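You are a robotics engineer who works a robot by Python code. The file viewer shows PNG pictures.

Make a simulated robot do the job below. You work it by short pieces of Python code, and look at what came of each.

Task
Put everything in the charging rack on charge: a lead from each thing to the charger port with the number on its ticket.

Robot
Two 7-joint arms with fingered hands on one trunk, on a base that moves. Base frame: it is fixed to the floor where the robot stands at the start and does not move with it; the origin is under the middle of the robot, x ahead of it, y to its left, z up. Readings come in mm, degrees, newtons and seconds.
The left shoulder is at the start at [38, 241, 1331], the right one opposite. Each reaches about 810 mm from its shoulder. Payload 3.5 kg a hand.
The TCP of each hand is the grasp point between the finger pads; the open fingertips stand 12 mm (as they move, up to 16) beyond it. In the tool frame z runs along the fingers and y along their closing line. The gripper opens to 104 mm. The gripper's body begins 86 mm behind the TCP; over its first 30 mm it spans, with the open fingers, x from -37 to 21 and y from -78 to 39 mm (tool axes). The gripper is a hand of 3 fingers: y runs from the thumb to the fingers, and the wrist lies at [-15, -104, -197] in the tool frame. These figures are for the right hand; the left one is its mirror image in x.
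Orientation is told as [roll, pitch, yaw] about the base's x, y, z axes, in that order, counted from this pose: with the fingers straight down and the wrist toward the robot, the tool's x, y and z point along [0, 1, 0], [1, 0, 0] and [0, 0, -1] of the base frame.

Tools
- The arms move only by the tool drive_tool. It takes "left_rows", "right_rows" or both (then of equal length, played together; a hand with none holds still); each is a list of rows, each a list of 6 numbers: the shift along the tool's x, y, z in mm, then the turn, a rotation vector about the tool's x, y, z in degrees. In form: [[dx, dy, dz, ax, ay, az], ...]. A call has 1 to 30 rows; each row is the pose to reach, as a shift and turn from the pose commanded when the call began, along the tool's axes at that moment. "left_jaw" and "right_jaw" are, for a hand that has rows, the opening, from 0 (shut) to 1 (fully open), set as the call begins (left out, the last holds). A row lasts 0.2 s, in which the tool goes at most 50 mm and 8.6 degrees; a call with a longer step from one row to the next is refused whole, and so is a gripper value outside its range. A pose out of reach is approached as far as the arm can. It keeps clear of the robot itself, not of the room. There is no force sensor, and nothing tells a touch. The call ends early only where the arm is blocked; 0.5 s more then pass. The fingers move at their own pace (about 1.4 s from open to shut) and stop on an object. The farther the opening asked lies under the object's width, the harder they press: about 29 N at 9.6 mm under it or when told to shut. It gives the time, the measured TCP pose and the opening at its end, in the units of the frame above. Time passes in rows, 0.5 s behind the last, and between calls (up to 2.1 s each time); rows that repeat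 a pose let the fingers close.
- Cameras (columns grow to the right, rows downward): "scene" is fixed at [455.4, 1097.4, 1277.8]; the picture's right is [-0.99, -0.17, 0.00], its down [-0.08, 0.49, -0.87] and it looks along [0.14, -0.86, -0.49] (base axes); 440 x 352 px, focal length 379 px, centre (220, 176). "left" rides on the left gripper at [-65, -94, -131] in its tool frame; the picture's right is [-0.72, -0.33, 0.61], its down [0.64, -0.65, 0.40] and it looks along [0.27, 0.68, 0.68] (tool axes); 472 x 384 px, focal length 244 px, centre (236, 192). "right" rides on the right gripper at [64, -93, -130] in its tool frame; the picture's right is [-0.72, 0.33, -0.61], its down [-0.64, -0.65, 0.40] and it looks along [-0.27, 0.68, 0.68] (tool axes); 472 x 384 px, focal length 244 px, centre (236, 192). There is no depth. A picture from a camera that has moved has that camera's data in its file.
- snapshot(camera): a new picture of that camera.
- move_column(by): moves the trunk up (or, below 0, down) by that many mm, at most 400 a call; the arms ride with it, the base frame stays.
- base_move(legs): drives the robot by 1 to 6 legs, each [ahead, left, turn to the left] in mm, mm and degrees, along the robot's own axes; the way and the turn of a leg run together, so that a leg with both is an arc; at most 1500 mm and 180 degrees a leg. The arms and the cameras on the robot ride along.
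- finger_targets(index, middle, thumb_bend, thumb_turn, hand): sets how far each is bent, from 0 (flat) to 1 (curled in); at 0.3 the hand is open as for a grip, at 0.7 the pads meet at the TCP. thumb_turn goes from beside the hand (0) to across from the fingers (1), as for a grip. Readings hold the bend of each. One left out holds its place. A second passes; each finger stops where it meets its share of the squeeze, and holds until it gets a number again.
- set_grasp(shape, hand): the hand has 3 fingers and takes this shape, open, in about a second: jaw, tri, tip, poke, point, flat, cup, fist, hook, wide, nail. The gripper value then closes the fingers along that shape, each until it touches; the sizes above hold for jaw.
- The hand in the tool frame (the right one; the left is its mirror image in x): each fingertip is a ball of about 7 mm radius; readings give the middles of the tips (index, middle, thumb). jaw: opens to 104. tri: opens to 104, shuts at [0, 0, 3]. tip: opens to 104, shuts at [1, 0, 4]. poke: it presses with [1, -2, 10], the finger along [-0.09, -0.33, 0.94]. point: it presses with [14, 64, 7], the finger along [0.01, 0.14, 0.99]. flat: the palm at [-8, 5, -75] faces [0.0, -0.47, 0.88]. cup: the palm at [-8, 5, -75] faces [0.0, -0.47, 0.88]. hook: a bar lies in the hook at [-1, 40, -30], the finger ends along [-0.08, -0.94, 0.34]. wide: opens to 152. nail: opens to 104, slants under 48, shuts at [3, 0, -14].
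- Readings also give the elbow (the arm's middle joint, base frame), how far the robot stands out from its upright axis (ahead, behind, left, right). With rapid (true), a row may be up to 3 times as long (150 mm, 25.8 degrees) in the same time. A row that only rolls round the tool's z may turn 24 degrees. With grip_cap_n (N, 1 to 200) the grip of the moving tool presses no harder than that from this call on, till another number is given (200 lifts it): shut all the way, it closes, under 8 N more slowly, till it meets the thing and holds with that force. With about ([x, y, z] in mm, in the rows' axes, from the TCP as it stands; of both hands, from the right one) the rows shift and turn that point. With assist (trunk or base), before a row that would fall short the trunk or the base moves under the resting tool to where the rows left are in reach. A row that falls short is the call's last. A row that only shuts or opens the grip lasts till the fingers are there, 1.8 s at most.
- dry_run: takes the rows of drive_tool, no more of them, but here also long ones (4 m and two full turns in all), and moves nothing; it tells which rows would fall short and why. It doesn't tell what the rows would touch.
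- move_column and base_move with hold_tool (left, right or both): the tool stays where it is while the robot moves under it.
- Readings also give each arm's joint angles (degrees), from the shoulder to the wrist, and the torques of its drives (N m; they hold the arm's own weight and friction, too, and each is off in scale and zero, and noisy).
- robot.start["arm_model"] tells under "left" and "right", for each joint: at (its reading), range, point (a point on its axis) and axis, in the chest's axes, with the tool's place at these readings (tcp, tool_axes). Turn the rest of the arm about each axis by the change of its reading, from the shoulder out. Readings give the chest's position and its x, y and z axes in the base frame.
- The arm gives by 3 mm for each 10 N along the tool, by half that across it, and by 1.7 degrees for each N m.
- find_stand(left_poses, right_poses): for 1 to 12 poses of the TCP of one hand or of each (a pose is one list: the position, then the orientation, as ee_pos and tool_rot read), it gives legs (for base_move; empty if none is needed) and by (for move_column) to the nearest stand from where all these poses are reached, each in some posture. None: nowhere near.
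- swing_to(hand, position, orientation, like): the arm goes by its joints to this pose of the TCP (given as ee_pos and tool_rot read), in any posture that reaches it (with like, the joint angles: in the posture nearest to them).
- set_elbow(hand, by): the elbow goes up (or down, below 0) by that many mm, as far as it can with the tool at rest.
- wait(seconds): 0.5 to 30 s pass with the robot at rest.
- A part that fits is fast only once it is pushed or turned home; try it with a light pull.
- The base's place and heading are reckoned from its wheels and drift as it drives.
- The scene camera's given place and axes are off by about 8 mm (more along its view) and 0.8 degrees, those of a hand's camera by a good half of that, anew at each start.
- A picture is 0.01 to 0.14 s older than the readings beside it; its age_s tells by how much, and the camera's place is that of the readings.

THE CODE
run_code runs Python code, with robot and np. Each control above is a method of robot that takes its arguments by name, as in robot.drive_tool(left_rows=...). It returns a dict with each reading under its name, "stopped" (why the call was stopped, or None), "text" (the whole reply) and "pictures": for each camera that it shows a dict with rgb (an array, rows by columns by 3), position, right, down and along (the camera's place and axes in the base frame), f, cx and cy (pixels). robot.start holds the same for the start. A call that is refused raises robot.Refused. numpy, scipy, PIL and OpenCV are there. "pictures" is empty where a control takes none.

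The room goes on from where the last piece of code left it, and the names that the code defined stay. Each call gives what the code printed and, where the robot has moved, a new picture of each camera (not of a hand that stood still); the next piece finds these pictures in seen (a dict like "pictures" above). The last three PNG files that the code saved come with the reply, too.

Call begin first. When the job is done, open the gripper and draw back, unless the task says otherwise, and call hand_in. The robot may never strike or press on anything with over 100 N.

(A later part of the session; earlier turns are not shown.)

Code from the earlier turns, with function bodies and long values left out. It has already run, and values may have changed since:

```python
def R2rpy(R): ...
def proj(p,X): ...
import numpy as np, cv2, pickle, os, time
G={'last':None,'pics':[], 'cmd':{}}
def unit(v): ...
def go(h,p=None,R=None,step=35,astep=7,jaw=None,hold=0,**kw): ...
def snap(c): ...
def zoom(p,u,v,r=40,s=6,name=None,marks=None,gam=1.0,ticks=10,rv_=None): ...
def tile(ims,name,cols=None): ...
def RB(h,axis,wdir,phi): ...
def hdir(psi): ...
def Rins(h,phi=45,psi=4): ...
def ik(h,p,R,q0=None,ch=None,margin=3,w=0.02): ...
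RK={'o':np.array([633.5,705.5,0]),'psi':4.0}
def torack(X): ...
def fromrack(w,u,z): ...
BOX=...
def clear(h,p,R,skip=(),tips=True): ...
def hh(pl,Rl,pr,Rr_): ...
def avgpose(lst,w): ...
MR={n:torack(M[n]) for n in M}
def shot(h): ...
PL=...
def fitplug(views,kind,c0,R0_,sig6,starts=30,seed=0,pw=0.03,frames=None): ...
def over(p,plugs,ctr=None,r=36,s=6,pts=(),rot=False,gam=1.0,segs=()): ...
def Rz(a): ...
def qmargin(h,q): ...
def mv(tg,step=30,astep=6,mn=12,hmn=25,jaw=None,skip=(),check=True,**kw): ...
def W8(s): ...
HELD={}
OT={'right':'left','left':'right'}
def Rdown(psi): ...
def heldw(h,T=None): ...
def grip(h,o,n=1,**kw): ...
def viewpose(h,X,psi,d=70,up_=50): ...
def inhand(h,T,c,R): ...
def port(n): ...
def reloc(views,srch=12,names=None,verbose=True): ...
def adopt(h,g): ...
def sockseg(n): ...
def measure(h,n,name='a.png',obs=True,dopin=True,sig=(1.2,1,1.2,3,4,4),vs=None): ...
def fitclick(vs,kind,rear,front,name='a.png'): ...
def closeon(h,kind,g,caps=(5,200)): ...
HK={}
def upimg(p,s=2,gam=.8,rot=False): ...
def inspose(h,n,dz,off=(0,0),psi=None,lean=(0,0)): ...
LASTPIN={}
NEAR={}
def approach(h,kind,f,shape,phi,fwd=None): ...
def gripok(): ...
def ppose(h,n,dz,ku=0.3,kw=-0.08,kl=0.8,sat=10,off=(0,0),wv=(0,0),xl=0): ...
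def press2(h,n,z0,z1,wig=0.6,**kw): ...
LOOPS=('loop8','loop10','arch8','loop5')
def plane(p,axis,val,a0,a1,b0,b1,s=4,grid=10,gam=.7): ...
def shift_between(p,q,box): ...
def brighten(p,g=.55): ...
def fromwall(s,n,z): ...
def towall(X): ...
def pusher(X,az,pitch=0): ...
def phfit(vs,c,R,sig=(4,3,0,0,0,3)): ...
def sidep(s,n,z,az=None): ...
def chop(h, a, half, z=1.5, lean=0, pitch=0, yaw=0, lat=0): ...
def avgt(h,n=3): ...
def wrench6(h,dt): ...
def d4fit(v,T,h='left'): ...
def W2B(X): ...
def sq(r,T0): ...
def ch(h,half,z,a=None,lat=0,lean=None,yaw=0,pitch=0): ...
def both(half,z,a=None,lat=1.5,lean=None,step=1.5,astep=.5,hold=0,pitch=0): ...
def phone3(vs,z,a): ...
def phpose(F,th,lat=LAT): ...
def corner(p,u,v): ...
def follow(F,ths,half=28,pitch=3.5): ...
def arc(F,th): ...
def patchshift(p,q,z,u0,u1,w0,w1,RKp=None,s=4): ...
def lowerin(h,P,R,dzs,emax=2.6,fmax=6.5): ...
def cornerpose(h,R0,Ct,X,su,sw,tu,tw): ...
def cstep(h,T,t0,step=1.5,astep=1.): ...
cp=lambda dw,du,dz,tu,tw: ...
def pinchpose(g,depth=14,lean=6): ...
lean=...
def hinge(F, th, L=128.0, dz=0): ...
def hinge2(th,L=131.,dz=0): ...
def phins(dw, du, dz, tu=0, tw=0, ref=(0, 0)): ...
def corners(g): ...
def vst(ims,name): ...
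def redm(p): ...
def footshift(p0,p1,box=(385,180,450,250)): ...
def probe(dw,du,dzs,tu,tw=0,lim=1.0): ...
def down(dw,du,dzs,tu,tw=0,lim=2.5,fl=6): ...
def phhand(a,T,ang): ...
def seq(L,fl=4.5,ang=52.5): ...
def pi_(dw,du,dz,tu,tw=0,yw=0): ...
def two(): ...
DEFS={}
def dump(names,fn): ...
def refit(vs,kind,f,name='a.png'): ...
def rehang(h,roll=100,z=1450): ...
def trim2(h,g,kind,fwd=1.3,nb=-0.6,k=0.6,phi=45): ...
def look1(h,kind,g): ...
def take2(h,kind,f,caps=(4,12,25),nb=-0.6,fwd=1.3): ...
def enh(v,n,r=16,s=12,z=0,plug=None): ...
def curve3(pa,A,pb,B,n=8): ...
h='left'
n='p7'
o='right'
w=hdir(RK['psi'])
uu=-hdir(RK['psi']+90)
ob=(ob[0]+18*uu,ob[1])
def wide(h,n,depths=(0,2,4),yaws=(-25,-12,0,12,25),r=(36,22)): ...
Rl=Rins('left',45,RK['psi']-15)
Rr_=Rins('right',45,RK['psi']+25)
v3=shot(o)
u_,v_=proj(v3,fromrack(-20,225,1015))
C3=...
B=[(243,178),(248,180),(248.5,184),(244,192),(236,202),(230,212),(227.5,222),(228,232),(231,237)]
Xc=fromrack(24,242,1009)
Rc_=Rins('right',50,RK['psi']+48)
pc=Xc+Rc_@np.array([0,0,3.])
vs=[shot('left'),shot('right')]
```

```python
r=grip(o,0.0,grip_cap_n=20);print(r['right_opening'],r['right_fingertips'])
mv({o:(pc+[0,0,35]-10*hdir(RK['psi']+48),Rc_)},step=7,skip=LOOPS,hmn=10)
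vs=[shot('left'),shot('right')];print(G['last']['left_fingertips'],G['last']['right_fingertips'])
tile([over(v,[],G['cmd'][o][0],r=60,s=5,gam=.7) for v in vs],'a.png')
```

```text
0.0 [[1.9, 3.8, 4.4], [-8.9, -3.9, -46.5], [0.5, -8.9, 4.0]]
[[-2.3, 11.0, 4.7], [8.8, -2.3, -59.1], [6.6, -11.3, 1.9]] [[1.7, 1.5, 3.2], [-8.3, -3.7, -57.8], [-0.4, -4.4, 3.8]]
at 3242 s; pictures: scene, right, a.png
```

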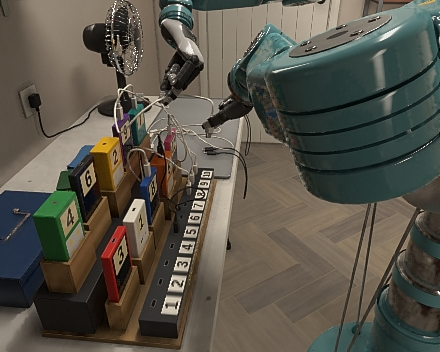

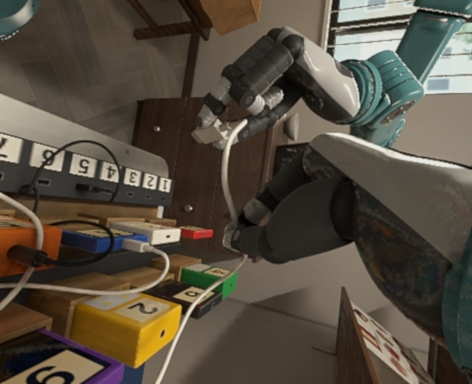

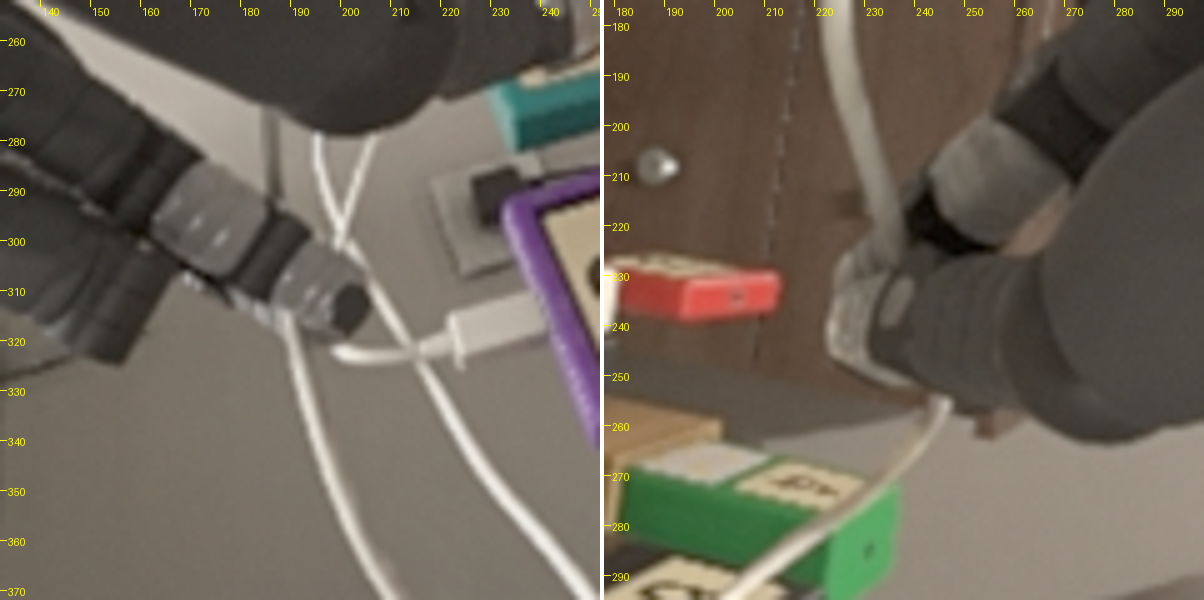

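```python
Rl2=Rins('left',45,RK['psi']-25)
mv({o:[(fromrack(-5,270,1090),Rc_),(fromrack(-45,300,1100),Rc_)],h:[(fromrack(-85,225,1010),Rl2),(fromrack(-85,250,985),Rl2)]},step=10,skip=LOOPS,hmn=15)
print(G['last']['left_fingertips'],G['last']['right_fingertips'])
grip(h,0.35,grip_cap_n=200);HELD.pop(h);p,R=G['cmd'][h];mv({h:(p-60*unit(R[:,2]*[1,1,0])+[0,0,10],R)},step=10,skip=LOOPS);grip(h,0.06);W8(4)
vs=[shot('left'),shot('right')];tile([upimg(v,2) for v in vs],'a.png',2)
```

```text
[[-2.3, 11.0, 4.7], [8.8, -2.3, -59.1], [6.6, -11.3, 1.9]] [[1.7, 1.5, 3.2], [-8.3, -2.3, -58.8], [-1.5, -4.1, 3.4]]
at 3254 s; pictures: scene, right, left, a.png
```

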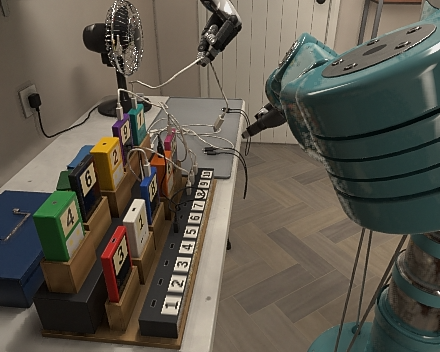

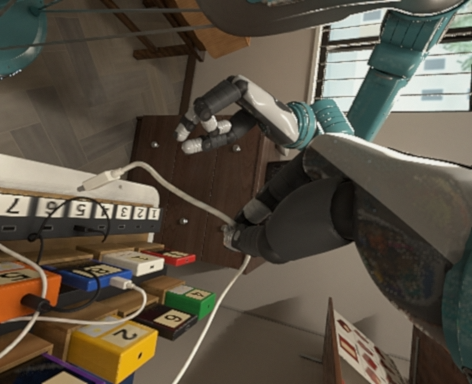

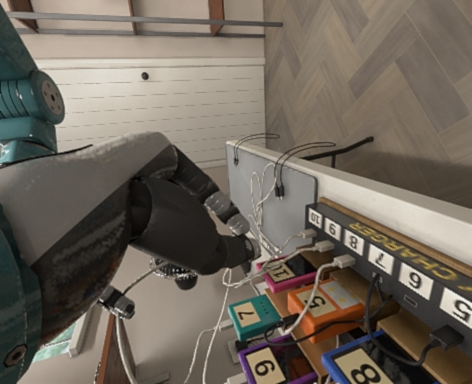

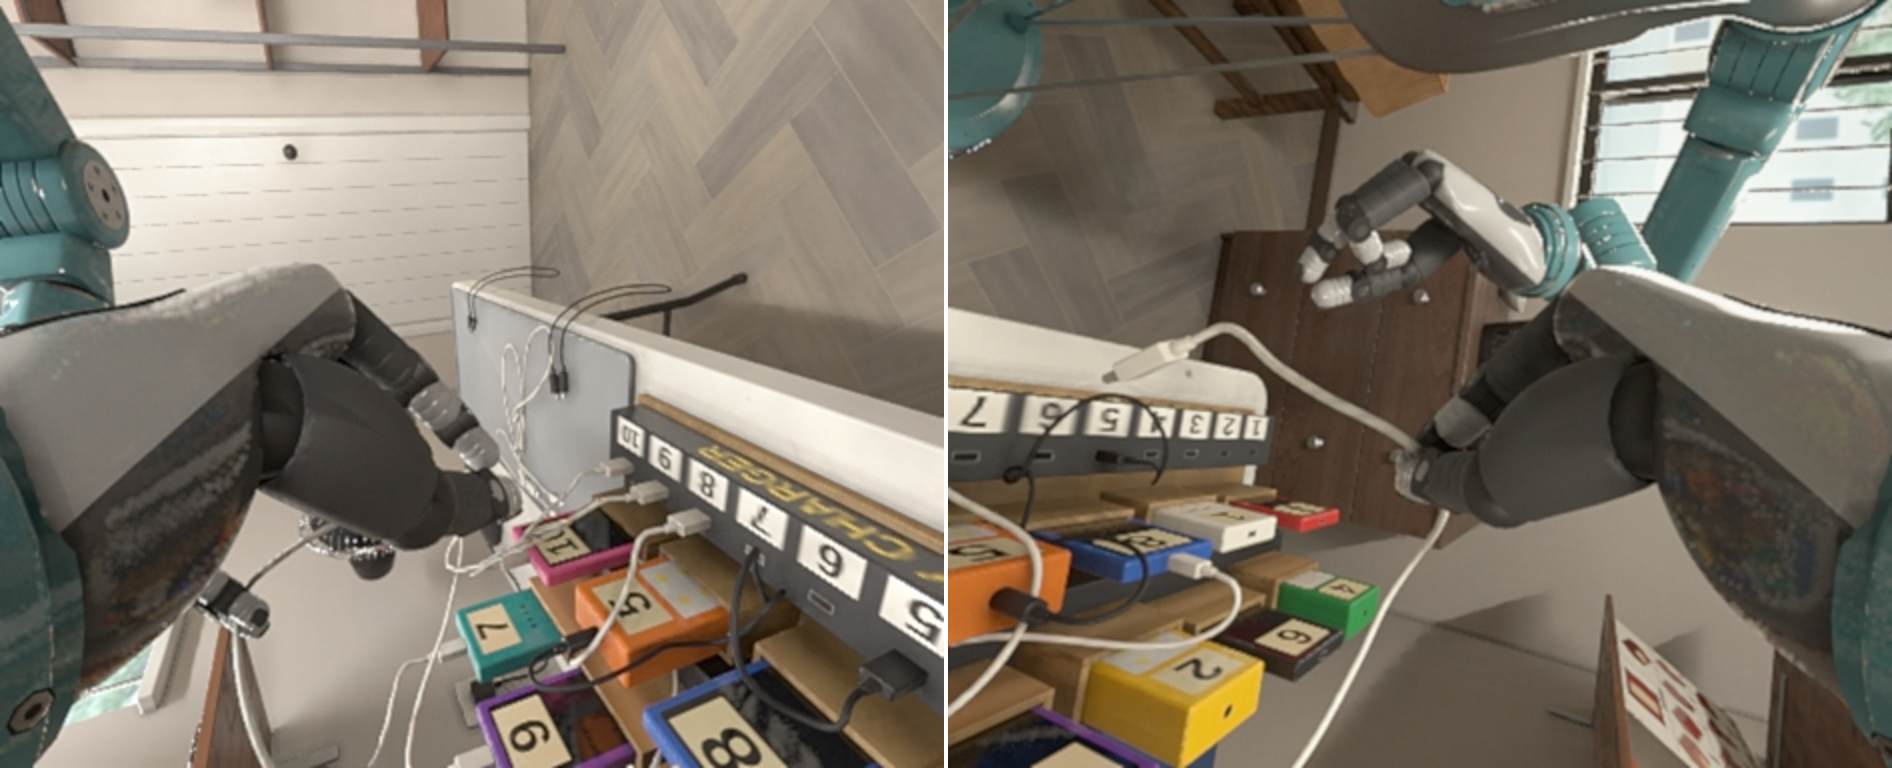

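```python
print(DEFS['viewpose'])
sc=snap('scene');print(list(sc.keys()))
# rough position: right-camera ray at the cord's known length
vr=vs[1];d=unit(vr['along']+vr['right']*(100-236)/244+vr['down']*(179-192)/244)
for D in (200,230,260): print(D,torack(vr['position']+D*d).round(),np.linalg.norm(vr['position']+D*d-G['cmd'][o][0]).round(),proj(vs[0],vr['position']+D*d).round())
```

```text
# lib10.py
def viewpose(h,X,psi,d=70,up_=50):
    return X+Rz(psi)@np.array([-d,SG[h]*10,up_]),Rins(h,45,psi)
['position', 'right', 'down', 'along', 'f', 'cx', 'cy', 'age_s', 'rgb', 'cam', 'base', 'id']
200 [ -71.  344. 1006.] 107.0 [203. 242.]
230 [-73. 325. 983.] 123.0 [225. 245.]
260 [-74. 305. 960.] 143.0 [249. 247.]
at 3254 s; pictures: none, as the robot has not moved
```

```python
X=fromrack(-74,312,968);vl=[]
for ps_ in (-35,-5):
    p,R=viewpose('left',X,ps_,d=60,up_=40);print(hh(p,R,*G['cmd']['right']))
    mv({'left':(p,R)},step=12,skip=LOOPS,hmn=15);W8(1);vl.append(shot('left'))
vl.append(shot('right'))
tile([zoom(v,*proj(v,X),42,6,ticks=10,gam=.8) for v in vl],'a.png')
```

```text
64.97122556938228
68.22138926656429
at 3259 s; pictures: scene, left, a.png
```

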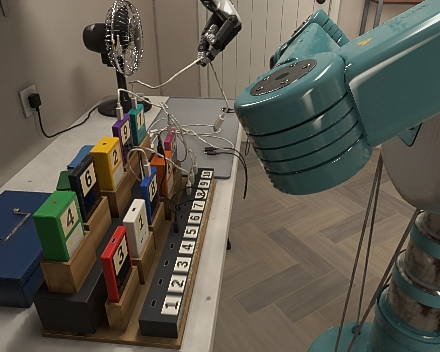

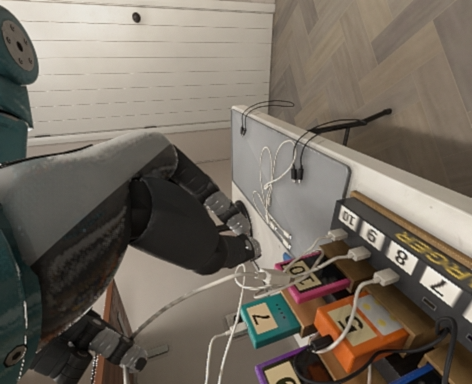

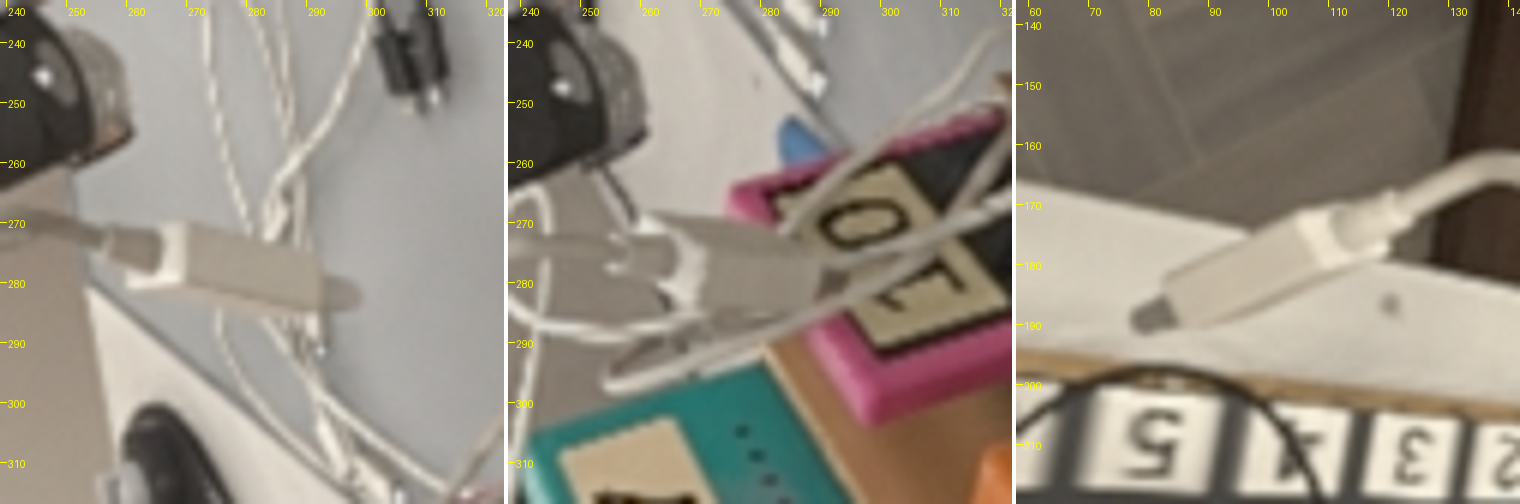

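```python
f=fitclick(vl,'A',[(265,275.5),(264,277),(112,175.5)],[(290,280.5),(287.5,279.5),(85,186)])
def grasps(h,f,kind,phi=45):
    L=[]
    for k in (1,-1):
        R=RB(h,f[1][:,0],k*f[1][:,1],phi);q,e=ik(h,f[0],R,margin=3);d=hh(f[0],R,*G['cmd']['right']) if h=='left' else hh(*G['cmd']['left'],f[0],R)
        print(k,R2rpy(R).round(),'z',R[:,2].round(2),'ik',round(e,1),round(qmargin(h,q)),'clr',clear(h,f[0],R,LOOPS),'hh',round(d));L.append(R)
    return L
L=grasps('left',f,'A');print(torack(f[0]))
```

```text
A L 28.3 [0.31, 1.09, 0.87] [1.22, 2.63, 2.12] c [575.67 431.74 972.74] axis [ 0.47  0.   -0.88] az 29 [1.8, 1.52, 1.6, 1.59, 1.74, 1.89] 1.94
1 [ 19.  12. 113.] z [-0.23 -0.31 -0.92] ik 73.5 3 clr (94.3, 'd9plug', 9) hh -48
-1 [ 71. -12. -67.] z [ 0.89  0.31 -0.32] ik 0.0 36 clr (110.9, 'd5plug', 11) hh 99
[-72.29 313.8  972.75]
at 3259 s; pictures: a.png
```

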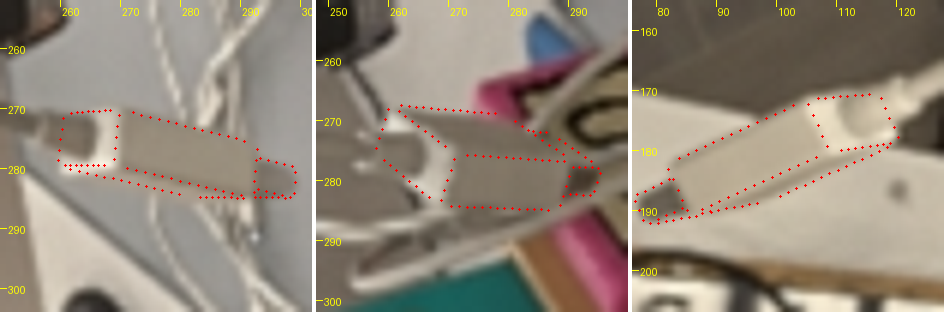

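```python
NEAR['left']=L[1];HK['left']='A'
def look2(h,kind,g):
    W8(1);vs=[shot(h),shot(OT[h])];g1=fitplug(vs[:1],kind,g[0],g[1],[1.2,1.2,1.0,3,2,2],14);g=fitplug(vs,kind,g[0],g[1],[1.2,1.2,1.0,3,2,2],14)
    print('one',inhand(h,vs[0]['T'],g1[0],g1[1]),g1[2]);print('two',inhand(h,vs[0]['T'],g[0],g[1]),g[2]);return g,[over(a,[(kind,g[0],g[1])],r=30,s=5,gam=.8) for a in vs]
_l=dict(BOX)
for k_ in LOOPS: BOX.pop(k_)
try: g,I=approach('left','A',f,'tip',45)
finally: BOX.update(_l)
trim2('left',g,'A',1.5,-0.2);g,ims=look2('left','A',g);tile([I]+ims,'a.png')
```

```text
pred {'fwd': 1.4, 'y': -0.4, 'n': -0.5, 'phi': 44.9, 'skew': -0.1, 'roll': 0.0} 
seen {'fwd': 1.5, 'y': 0.9, 'n': -1.2, 'phi': 46.5, 'skew': 1.2, 'roll': -0.3} 2.09
one {'fwd': 0.5, 'y': 0.2, 'n': -0.4, 'phi': 45.9, 'skew': 1.4, 'roll': -2.3} 1.9
two {'fwd': 0.9, 'y': 0.7, 'n': 0.6, 'phi': 45.1, 'skew': 1.3, 'roll': 0.5} 1.99
at 3266 s; pictures: scene, left, a.png
```

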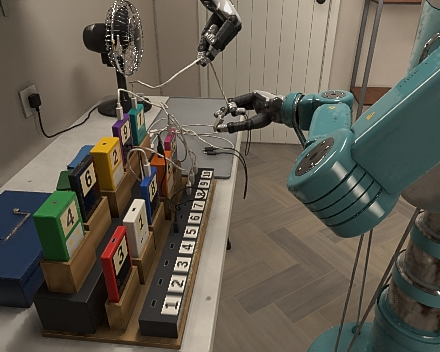

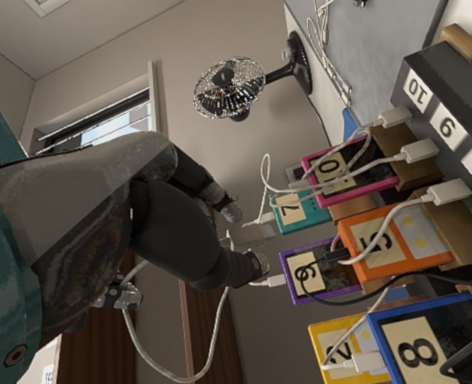

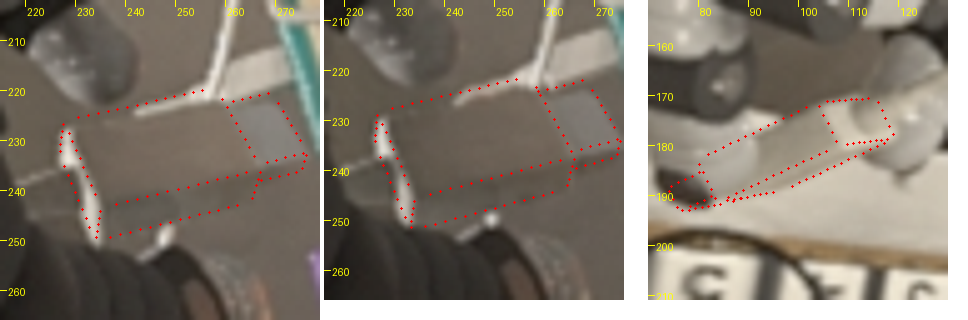

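```python
trim2('left',g,'A',1.5,-0.1,k=.3);I=closeon('left','A',g,(4,12,25));v2=shot('right')
tile([I,over(v2,[heldw('left')],r=32,s=5,gam=.8)],'a.png')
```

```text
left {'fwd': 2.0, 'y': 0.8, 'n': -0.4, 'phi': 44.8, 'skew': 3.5, 'roll': 0.6} 1.87
7.2 [[-1.6, 11.9, 3.5], [8.2, -1.7, -57.5], [-0.1, -12.0, 2.7]]
at 3271 s; pictures: scene, left, a.png
```

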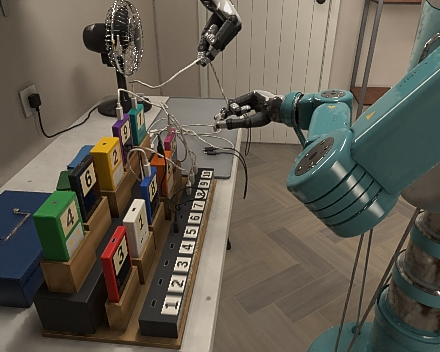

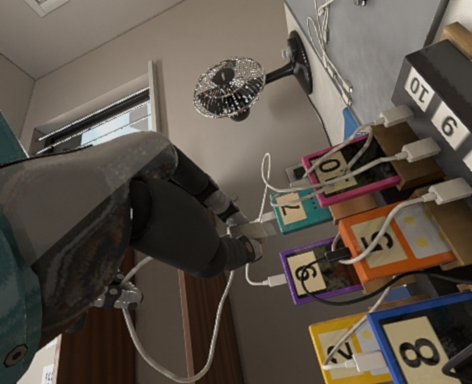

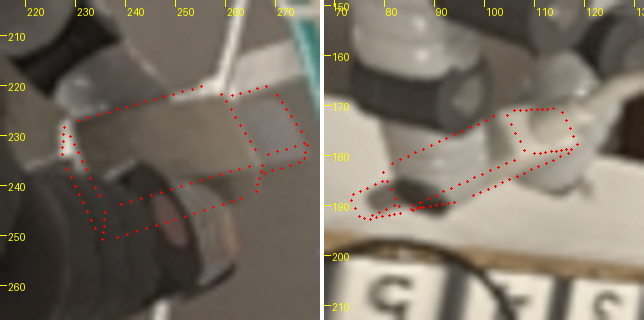

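```python
grip(o,0.4,grip_cap_n=200);p,R=G['cmd'][o]
mv({o:[(p+[0,0,45]-20*hdir(RK['psi']+48),R),(fromrack(-70,430,1120),Rr_)]},step=14,skip=LOOPS,hmn=15);grip(o,0.06)
LASTPIN.clear();ps=inspose(h,n,4)
mv({h:(fromrack(-70,270,950),ps[1]),o:(ob[0]-45*w+[0,0,70],ob[1])},step=12,skip=LOOPS,hmn=15)
mv({o:ob},step=14,mn=0,skip=LOOPS,hmn=15)
mv({h:[(ps[0]-35*w+10*uu+[0,0,100],ps[1]),(ps[0]-8*w+11*uu+[0,0,55],ps[1]),(ps[0]+10*uu+[0,0,20],ps[1])]},step=9,mn=0,skip=LOOPS,hmn=20)
mv({h:inspose(h,n,9)},step=4,check=False);W8(.5)
g,vs=measure(h,n,sig=(.8,.7,.8,2,2,2));print(inhand(h,vs[0]['T'],g[0],g[1]));gripok()
```

```text
p7 tip(w,u,z) [-0.69 -2.57  7.77] pred [0.2 0.1 8.7] lean(w,u) -0.5 -2.9 yaw 0.5 sc 1.87 pins [[-0.4, 0.1, -0.7], [-0.8, 0.5, 0.1]]
{'fwd': 2.7, 'y': -0.8, 'n': -1.2, 'phi': 44.3, 'skew': 0.5, 'roll': 1.1}
left [-0.8, 10.7, 4.0] [-0.5, -12.6, 3.0]
at 3286 s; pictures: scene, right, left, a.png
```

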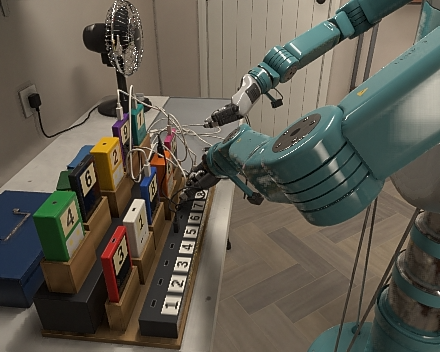

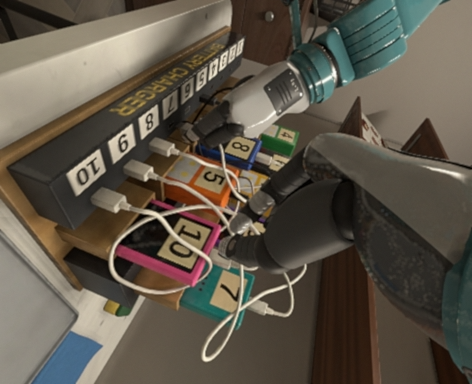

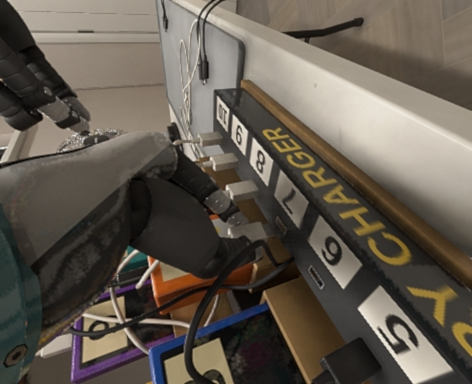

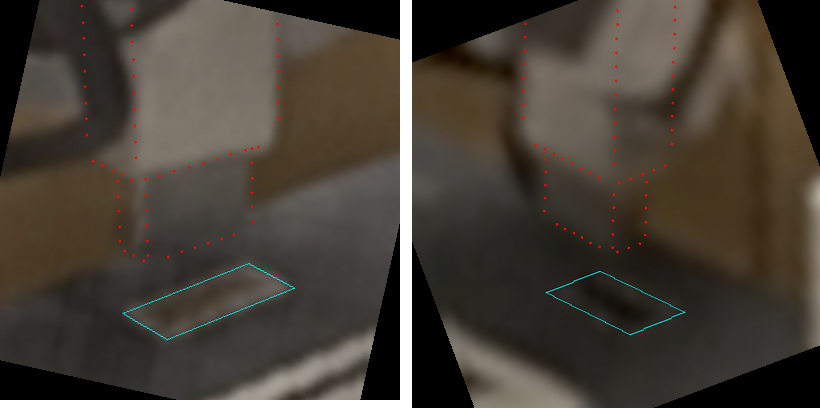

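```python
adopt(h,g);mv({h:inspose(h,n,4.5)},step=2,check=False)
g,vs=measure(h,n,sig=(.6,.6,.6,1.5,1.5,1.5));print(inhand(h,vs[0]['T'],g[0],g[1]));gripok()
```

```text
p7 tip(w,u,z) [-0.58 -0.56  4.26] pred [-0.4 -0.2  4.6] lean(w,u) -0.2 -0.5 yaw 0.3 sc 2.06 pins [[-0.2, -0.1, -0.3], [-0.7, 0.3, -0.0]]
{'fwd': 3.1, 'y': -0.6, 'n': -1.0, 'phi': 44.2, 'skew': 0.1, 'roll': 1.4}
left [-0.8, 10.7, 4.0] [-0.5, -12.6, 3.0]
at 3287 s; pictures: scene, a.png
```

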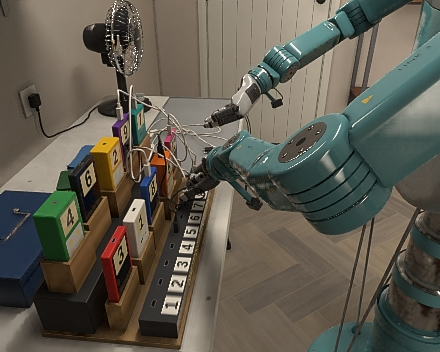

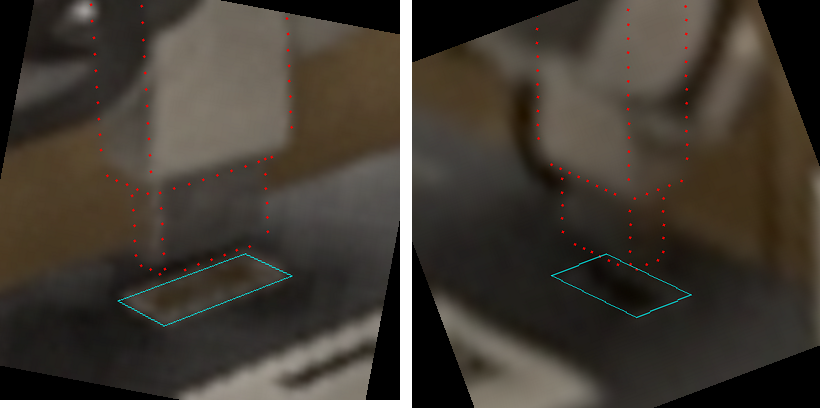

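```python
adopt(h,avgpose([(g[0],g[1]),heldw(h)[1:]],[.7,.3]));press2(h,n,1.5,-7,kl=0.6,kw=0.03);e,c,ims=lean(h,n,4);tile(ims,'a.png')
```

```text
dz -7 err [ 0.1 -1.   0.7] F [ 1. -1.  3.]
no pin in left
tip [-2.9 -0.8 -4.7] ctr [-0.  -0.4 16.5] lean(w,u) -7.8 -0.9 1.63 [[-0.8, 10.7, 4.0], [-0.9, -9.1, 2.3]]
at 3292 s; pictures: scene, left, a.png
```

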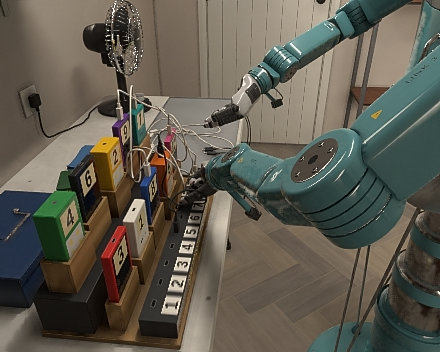

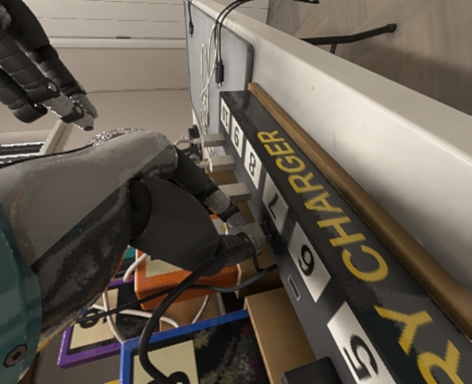

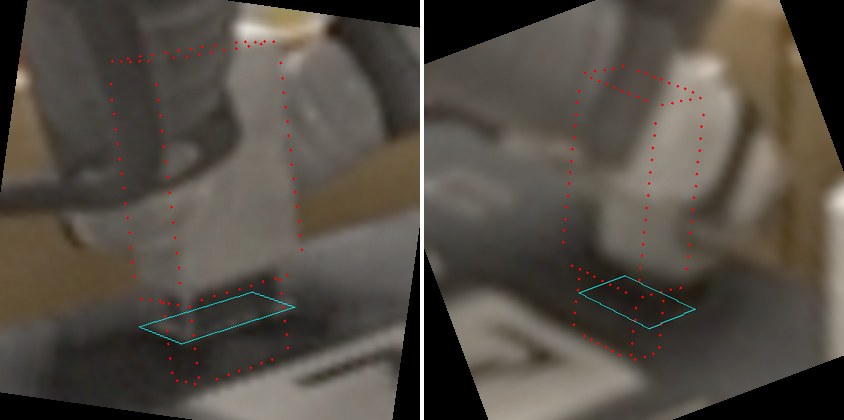

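```python
g=wide(h,n,depths=(3,5,7),yaws=(-10,0,10))
```

```text
no pin in left
no pin in right
tip [ 4.2  3.4 -2.4] lean(w,u) 7.0 7.8 yaw -2.1 1.72 {'fwd': -0.5, 'y': 0.2, 'n': 0.2, 'phi': 51.6, 'skew': 4.4, 'roll': -0.2} [[-0.8, 10.7, 4.0], [-0.9, -9.1, 2.3]]
at 3294 s; pictures: a.png
```

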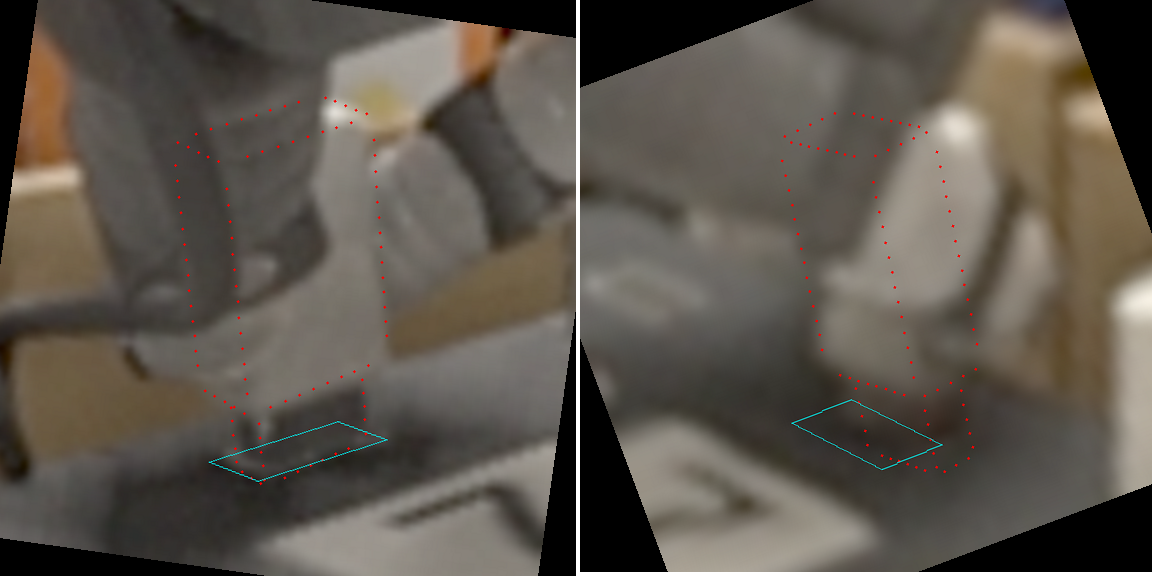

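```python
go(h,*ppose(h,n,-5.5,kl=0.2,kw=0.0,ku=0.1),step=1);grip(h,(16+11)/104,grip_cap_n=200)
LASTPIN.clear();vs=[shot(h),shot(o)];PL['_']=dict(PL['A'],tl=0.02,tw=0.02,tt=0.02)
g=fitplug(vs,'_',port(n)+[0,0,12.35+4],Rdown(RK['psi']),[1.5,1,1,3,3,3],20,pw=0.01);Rr=Rz(-RK['psi'])@g[1]
print((torack(g[0])-MR[n]).round(1),np.degrees(Rr[:2,0]).round(1),g[2],inhand(h,vs[0]['T'],g[0],g[1]),G['last']['left_fingertips'])
tile([over(v,[('_',g[0],g[1])],port(n)+[0,0,16],r=r_,s=s,rot=True,gam=.55,segs=sockseg(n)) for v,r_,s in zip(vs,(36,22),(8,13))],'a.png')
```

```text
[-1.5 -1.8 17.1] [-2.3  4. ] 1.39 {'fwd': 2.6, 'y': -2.9, 'n': -4.0, 'phi': 41.8, 'skew': -4.5, 'roll': -1.6} [[-0.3, 20.7, 4.1], [8.5, -2.9, -46.1], [0.2, -21.9, 2.0]]
at 3299 s; pictures: scene, left, a.png
```

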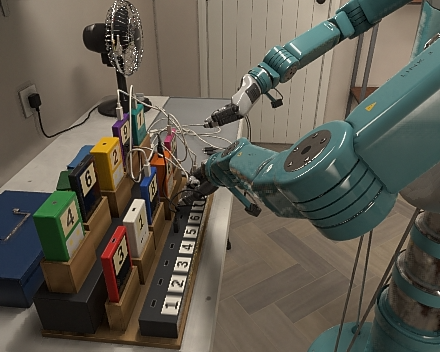

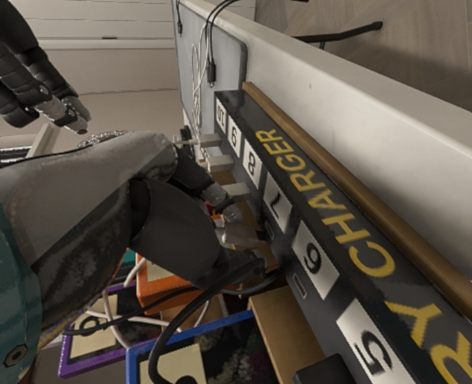

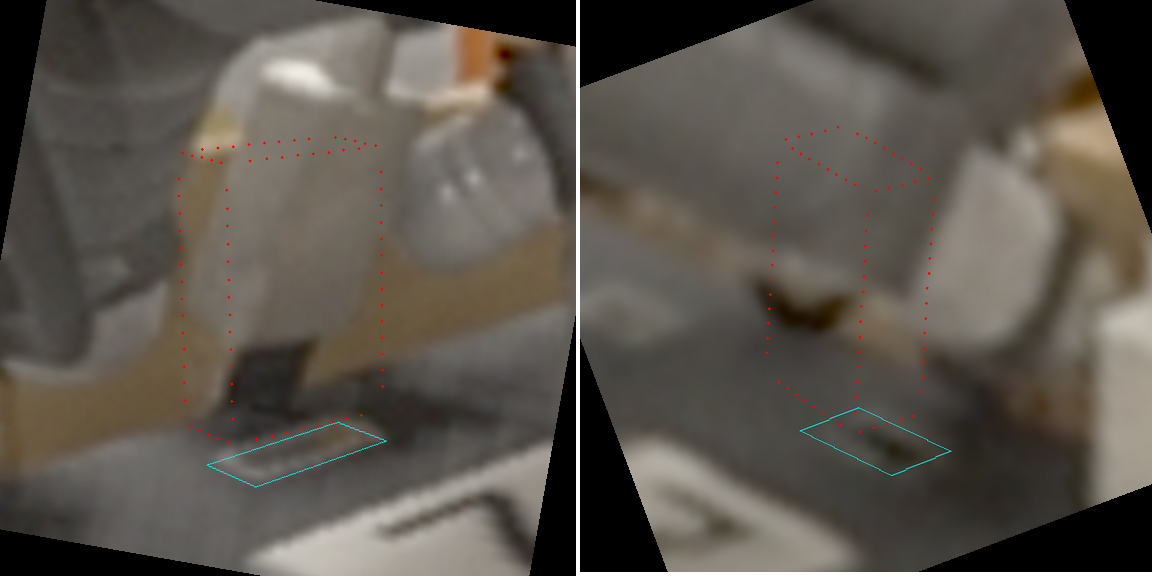

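```python
HELD.pop(h,None);G['contact'][h]=False;p,R=G['cmd'][h]
mv({h:[(p-25*w+[0,0,18],R),(p-55*w+[0,0,50],R)]},step=8,check=False);grip(h,0.06);W8(1)
vs=[shot(h),shot(o)]
tile([zoom(v,*proj(v,port(n)+[0,0,30]),r_,s,ticks=10,gam=.6) for v,r_,s in zip(vs,(70,52),(6,8))],'a.png')
```

```text
at 3304 s; pictures: scene, left, a.png
```

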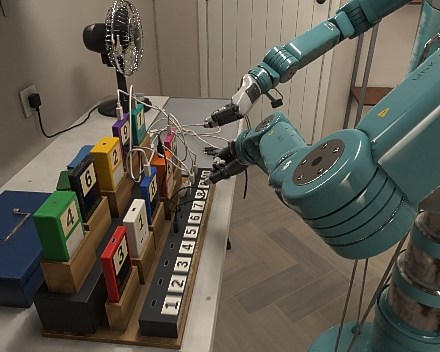

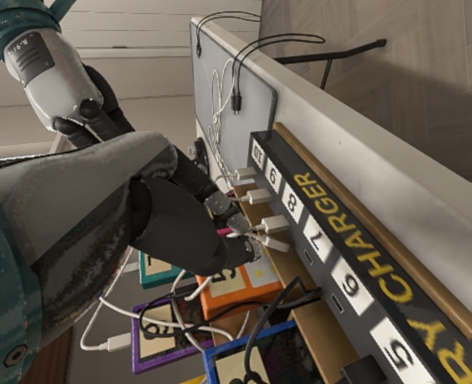

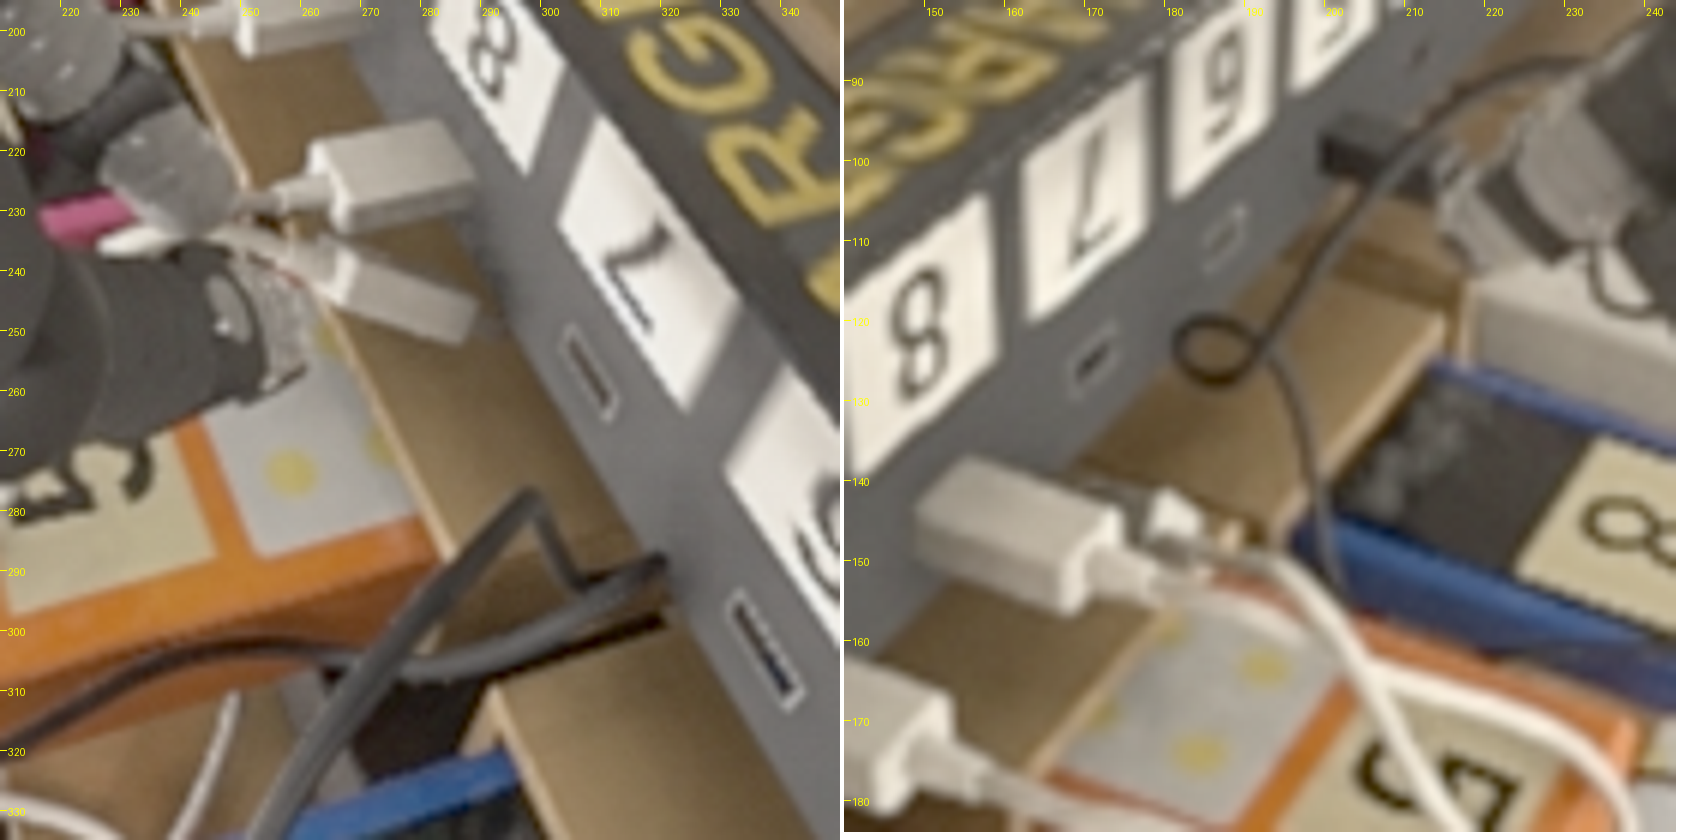

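```python
mv({h:[(fromrack(-70,240,930),Rl),(fromrack(-60,215,1010),Rl)],o:[(fromrack(-50,420,980),None),(fromrack(-60,400,1020),Rins('right',45,RK['psi']+10))]},step=14,skip=LOOPS,hmn=15)
vs=[shot(h),shot(o)];reloc(vs,6)
tile([zoom(v,*proj(v,fromrack(60,300,920)),110,4,ticks=20,gam=.7) for v in vs],'a.png')
```

```text
reloc n 5 shift [ 0.4   0.35 -0.59 -0.39] err med/max 0.35 0.43
reloc n 5 shift [ 0.05  0.08 -0.08 -0.03] err med/max 0.35 0.41
at 3307 s; pictures: scene, right, left, a.png
```

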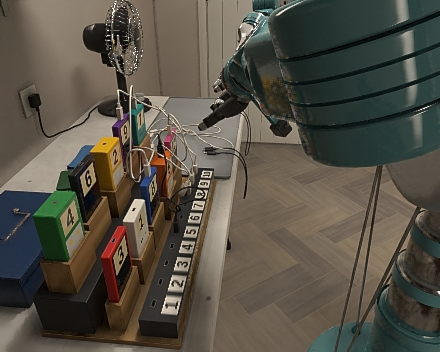

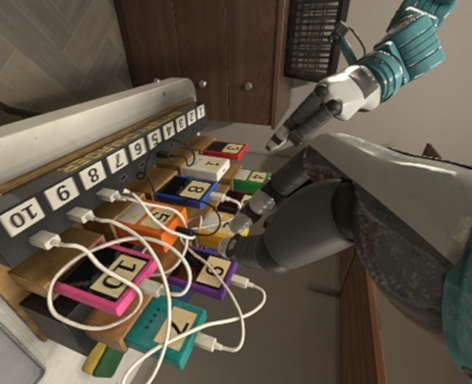

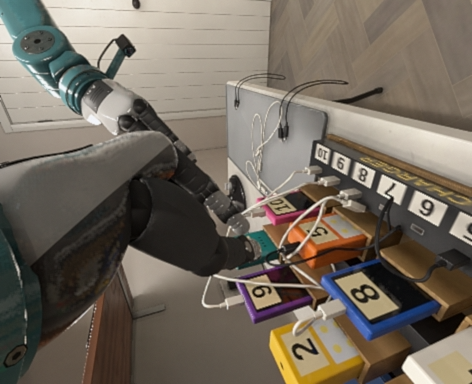

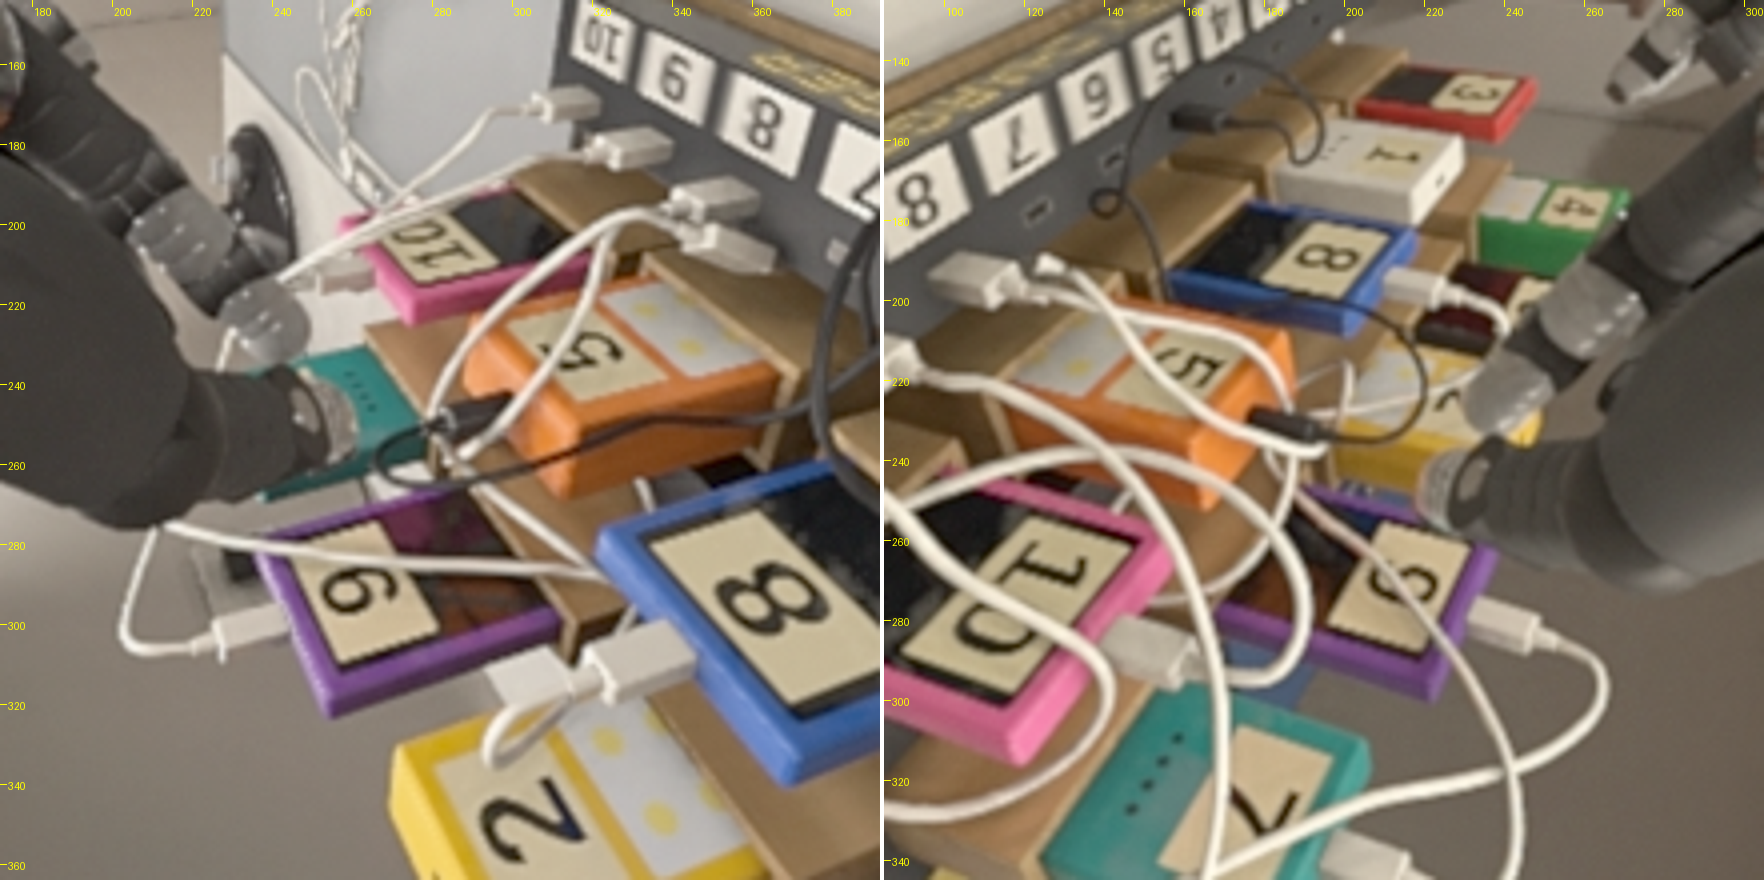

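```python
L7l=[(341,202),(334,198),(326,197.5),(315,202),(305,210),(295,221),(287,232),(281,245),(281,255)]
L7r=[(126,191),(132,193.5),(138,199),(146,208),(155,219),(165,229),(176,235),(186,237.5),(193,238)]
L8l=[(338,197),(330,197),(324,202),(321,212),(316,224),(309,236),(300,247),(289,257)]
L8r=[(120,197),(130,200),(142,203),(156,205),(170,209),(180,215),(185,224),(187,236),(187,246)]
curve3(vs[0],L7l,vs[1],L7r);print();curve3(vs[0],L8l,vs[1],L8r);print('cross');curve3(vs[0],L7l[3:8],vs[1],L8r);curve3(vs[0],L8l[3:],vs[1],L7r)
tile([zoom(vs[0],315,225,50,8,ticks=10,gam=.9),zoom(vs[1],155,215,50,8,ticks=10,gam=.9)],'a.png')
```

```text
(341, 202) [[0.0, 309.0, 831.0]]
(334, 198) [[-4.0, 315.0, 839.0]]
(326, 197.5) [[-5.0, 319.0, 848.0]]
(315, 202) [[3.0, 324.0, 862.0]]
(305, 210) [[15.0, 326.0, 875.0]]
(295, 221) [[30.0, 327.0, 888.0]]
(287, 232) [[44.0, 323.0, 902.0]]
(281, 245) [[55.0, 313.0, 916.0]]
(281, 255) [[64.0, 304.0, 919.0]]

(338, 197) [[0.0, 322.0, 825.0]]
(330, 197) [[-1.0, 324.0, 837.0]]
(324, 202) [[3.0, 320.0, 850.0]]
(321, 212) [[11.0, 311.0, 860.0]]
(316, 224) [[21.0, 300.0, 874.0]]
(309, 236) [[32.0, 293.0, 888.0]]
(300, 247) [[47.0, 293.0, 899.0]]
(289, 257) [[72.0, 303.0, 907.0]]
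cross
(315, 202) [[1.0, 322.0, 863.0]]
(305, 210) [[6.0, 316.0, 883.0]]
(295, 221) [[16.0, 310.0, 900.0]]
(287, 232) [[31.0, 309.0, 911.0]]
(281, 245) [[57.0, 314.0, 915.0]]
(321, 212) [[15.0, 315.0, 856.0]]
(316, 224) [[32.0, 312.0, 863.0], [32.0, 312.0, 863.0]]
(309, 236) [[49.0, 310.0, 873.0]]
(300, 247) [[62.0, 306.0, 889.0]]
(289, 257) [[68.0, 300.0, 909.0]]
at 3307 s; pictures: a.png
```

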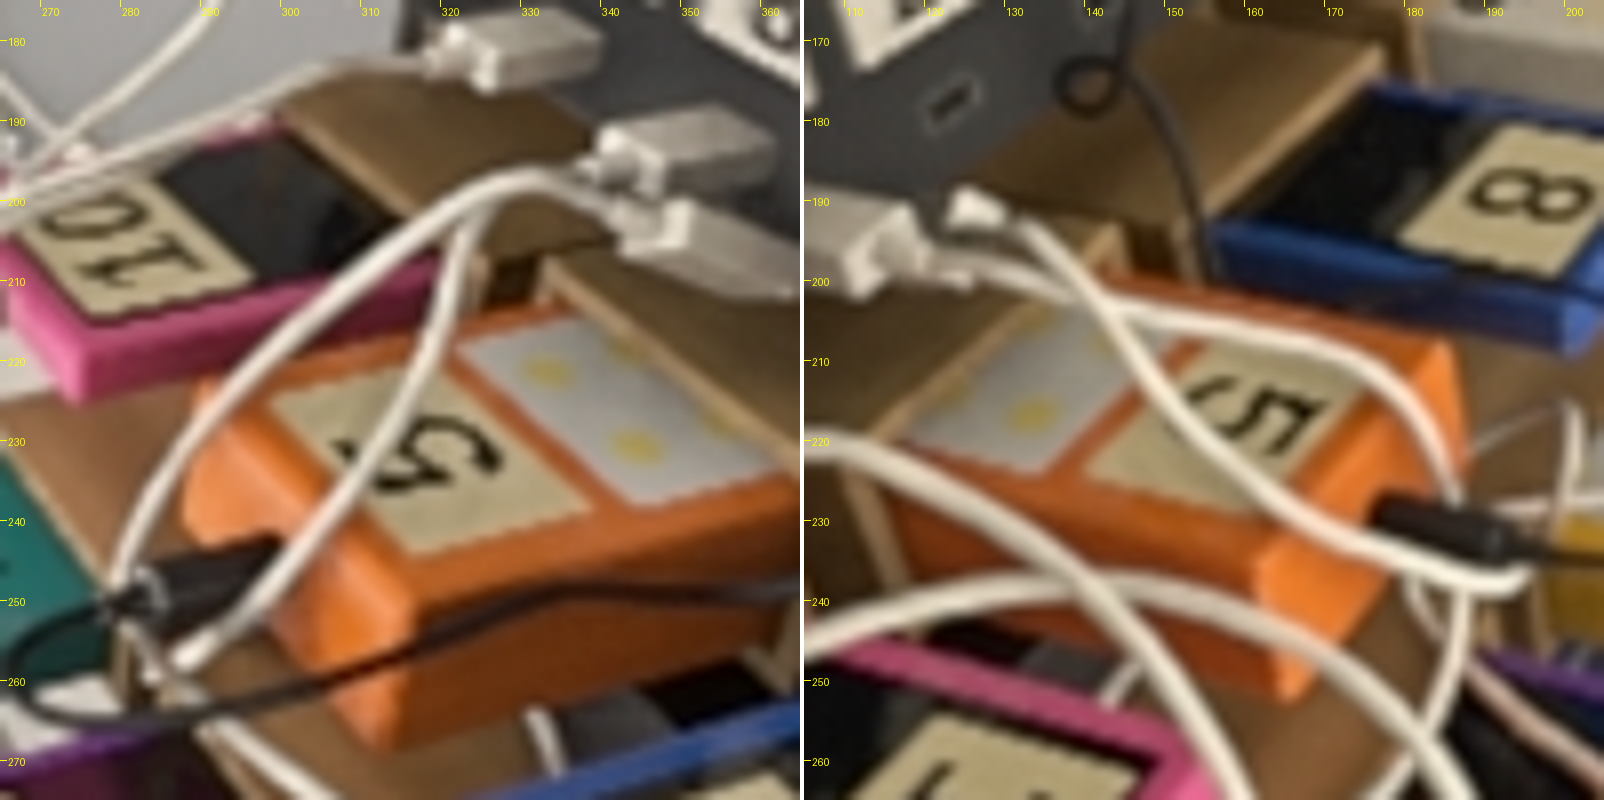

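```python
tile([zoom(vs[0],405,240,62,7,ticks=10,gam=.55),zoom(vs[1],180,185,62,7,ticks=10,gam=.55)],'a.png')
```

```text
at 3307 s; pictures: a.png
```

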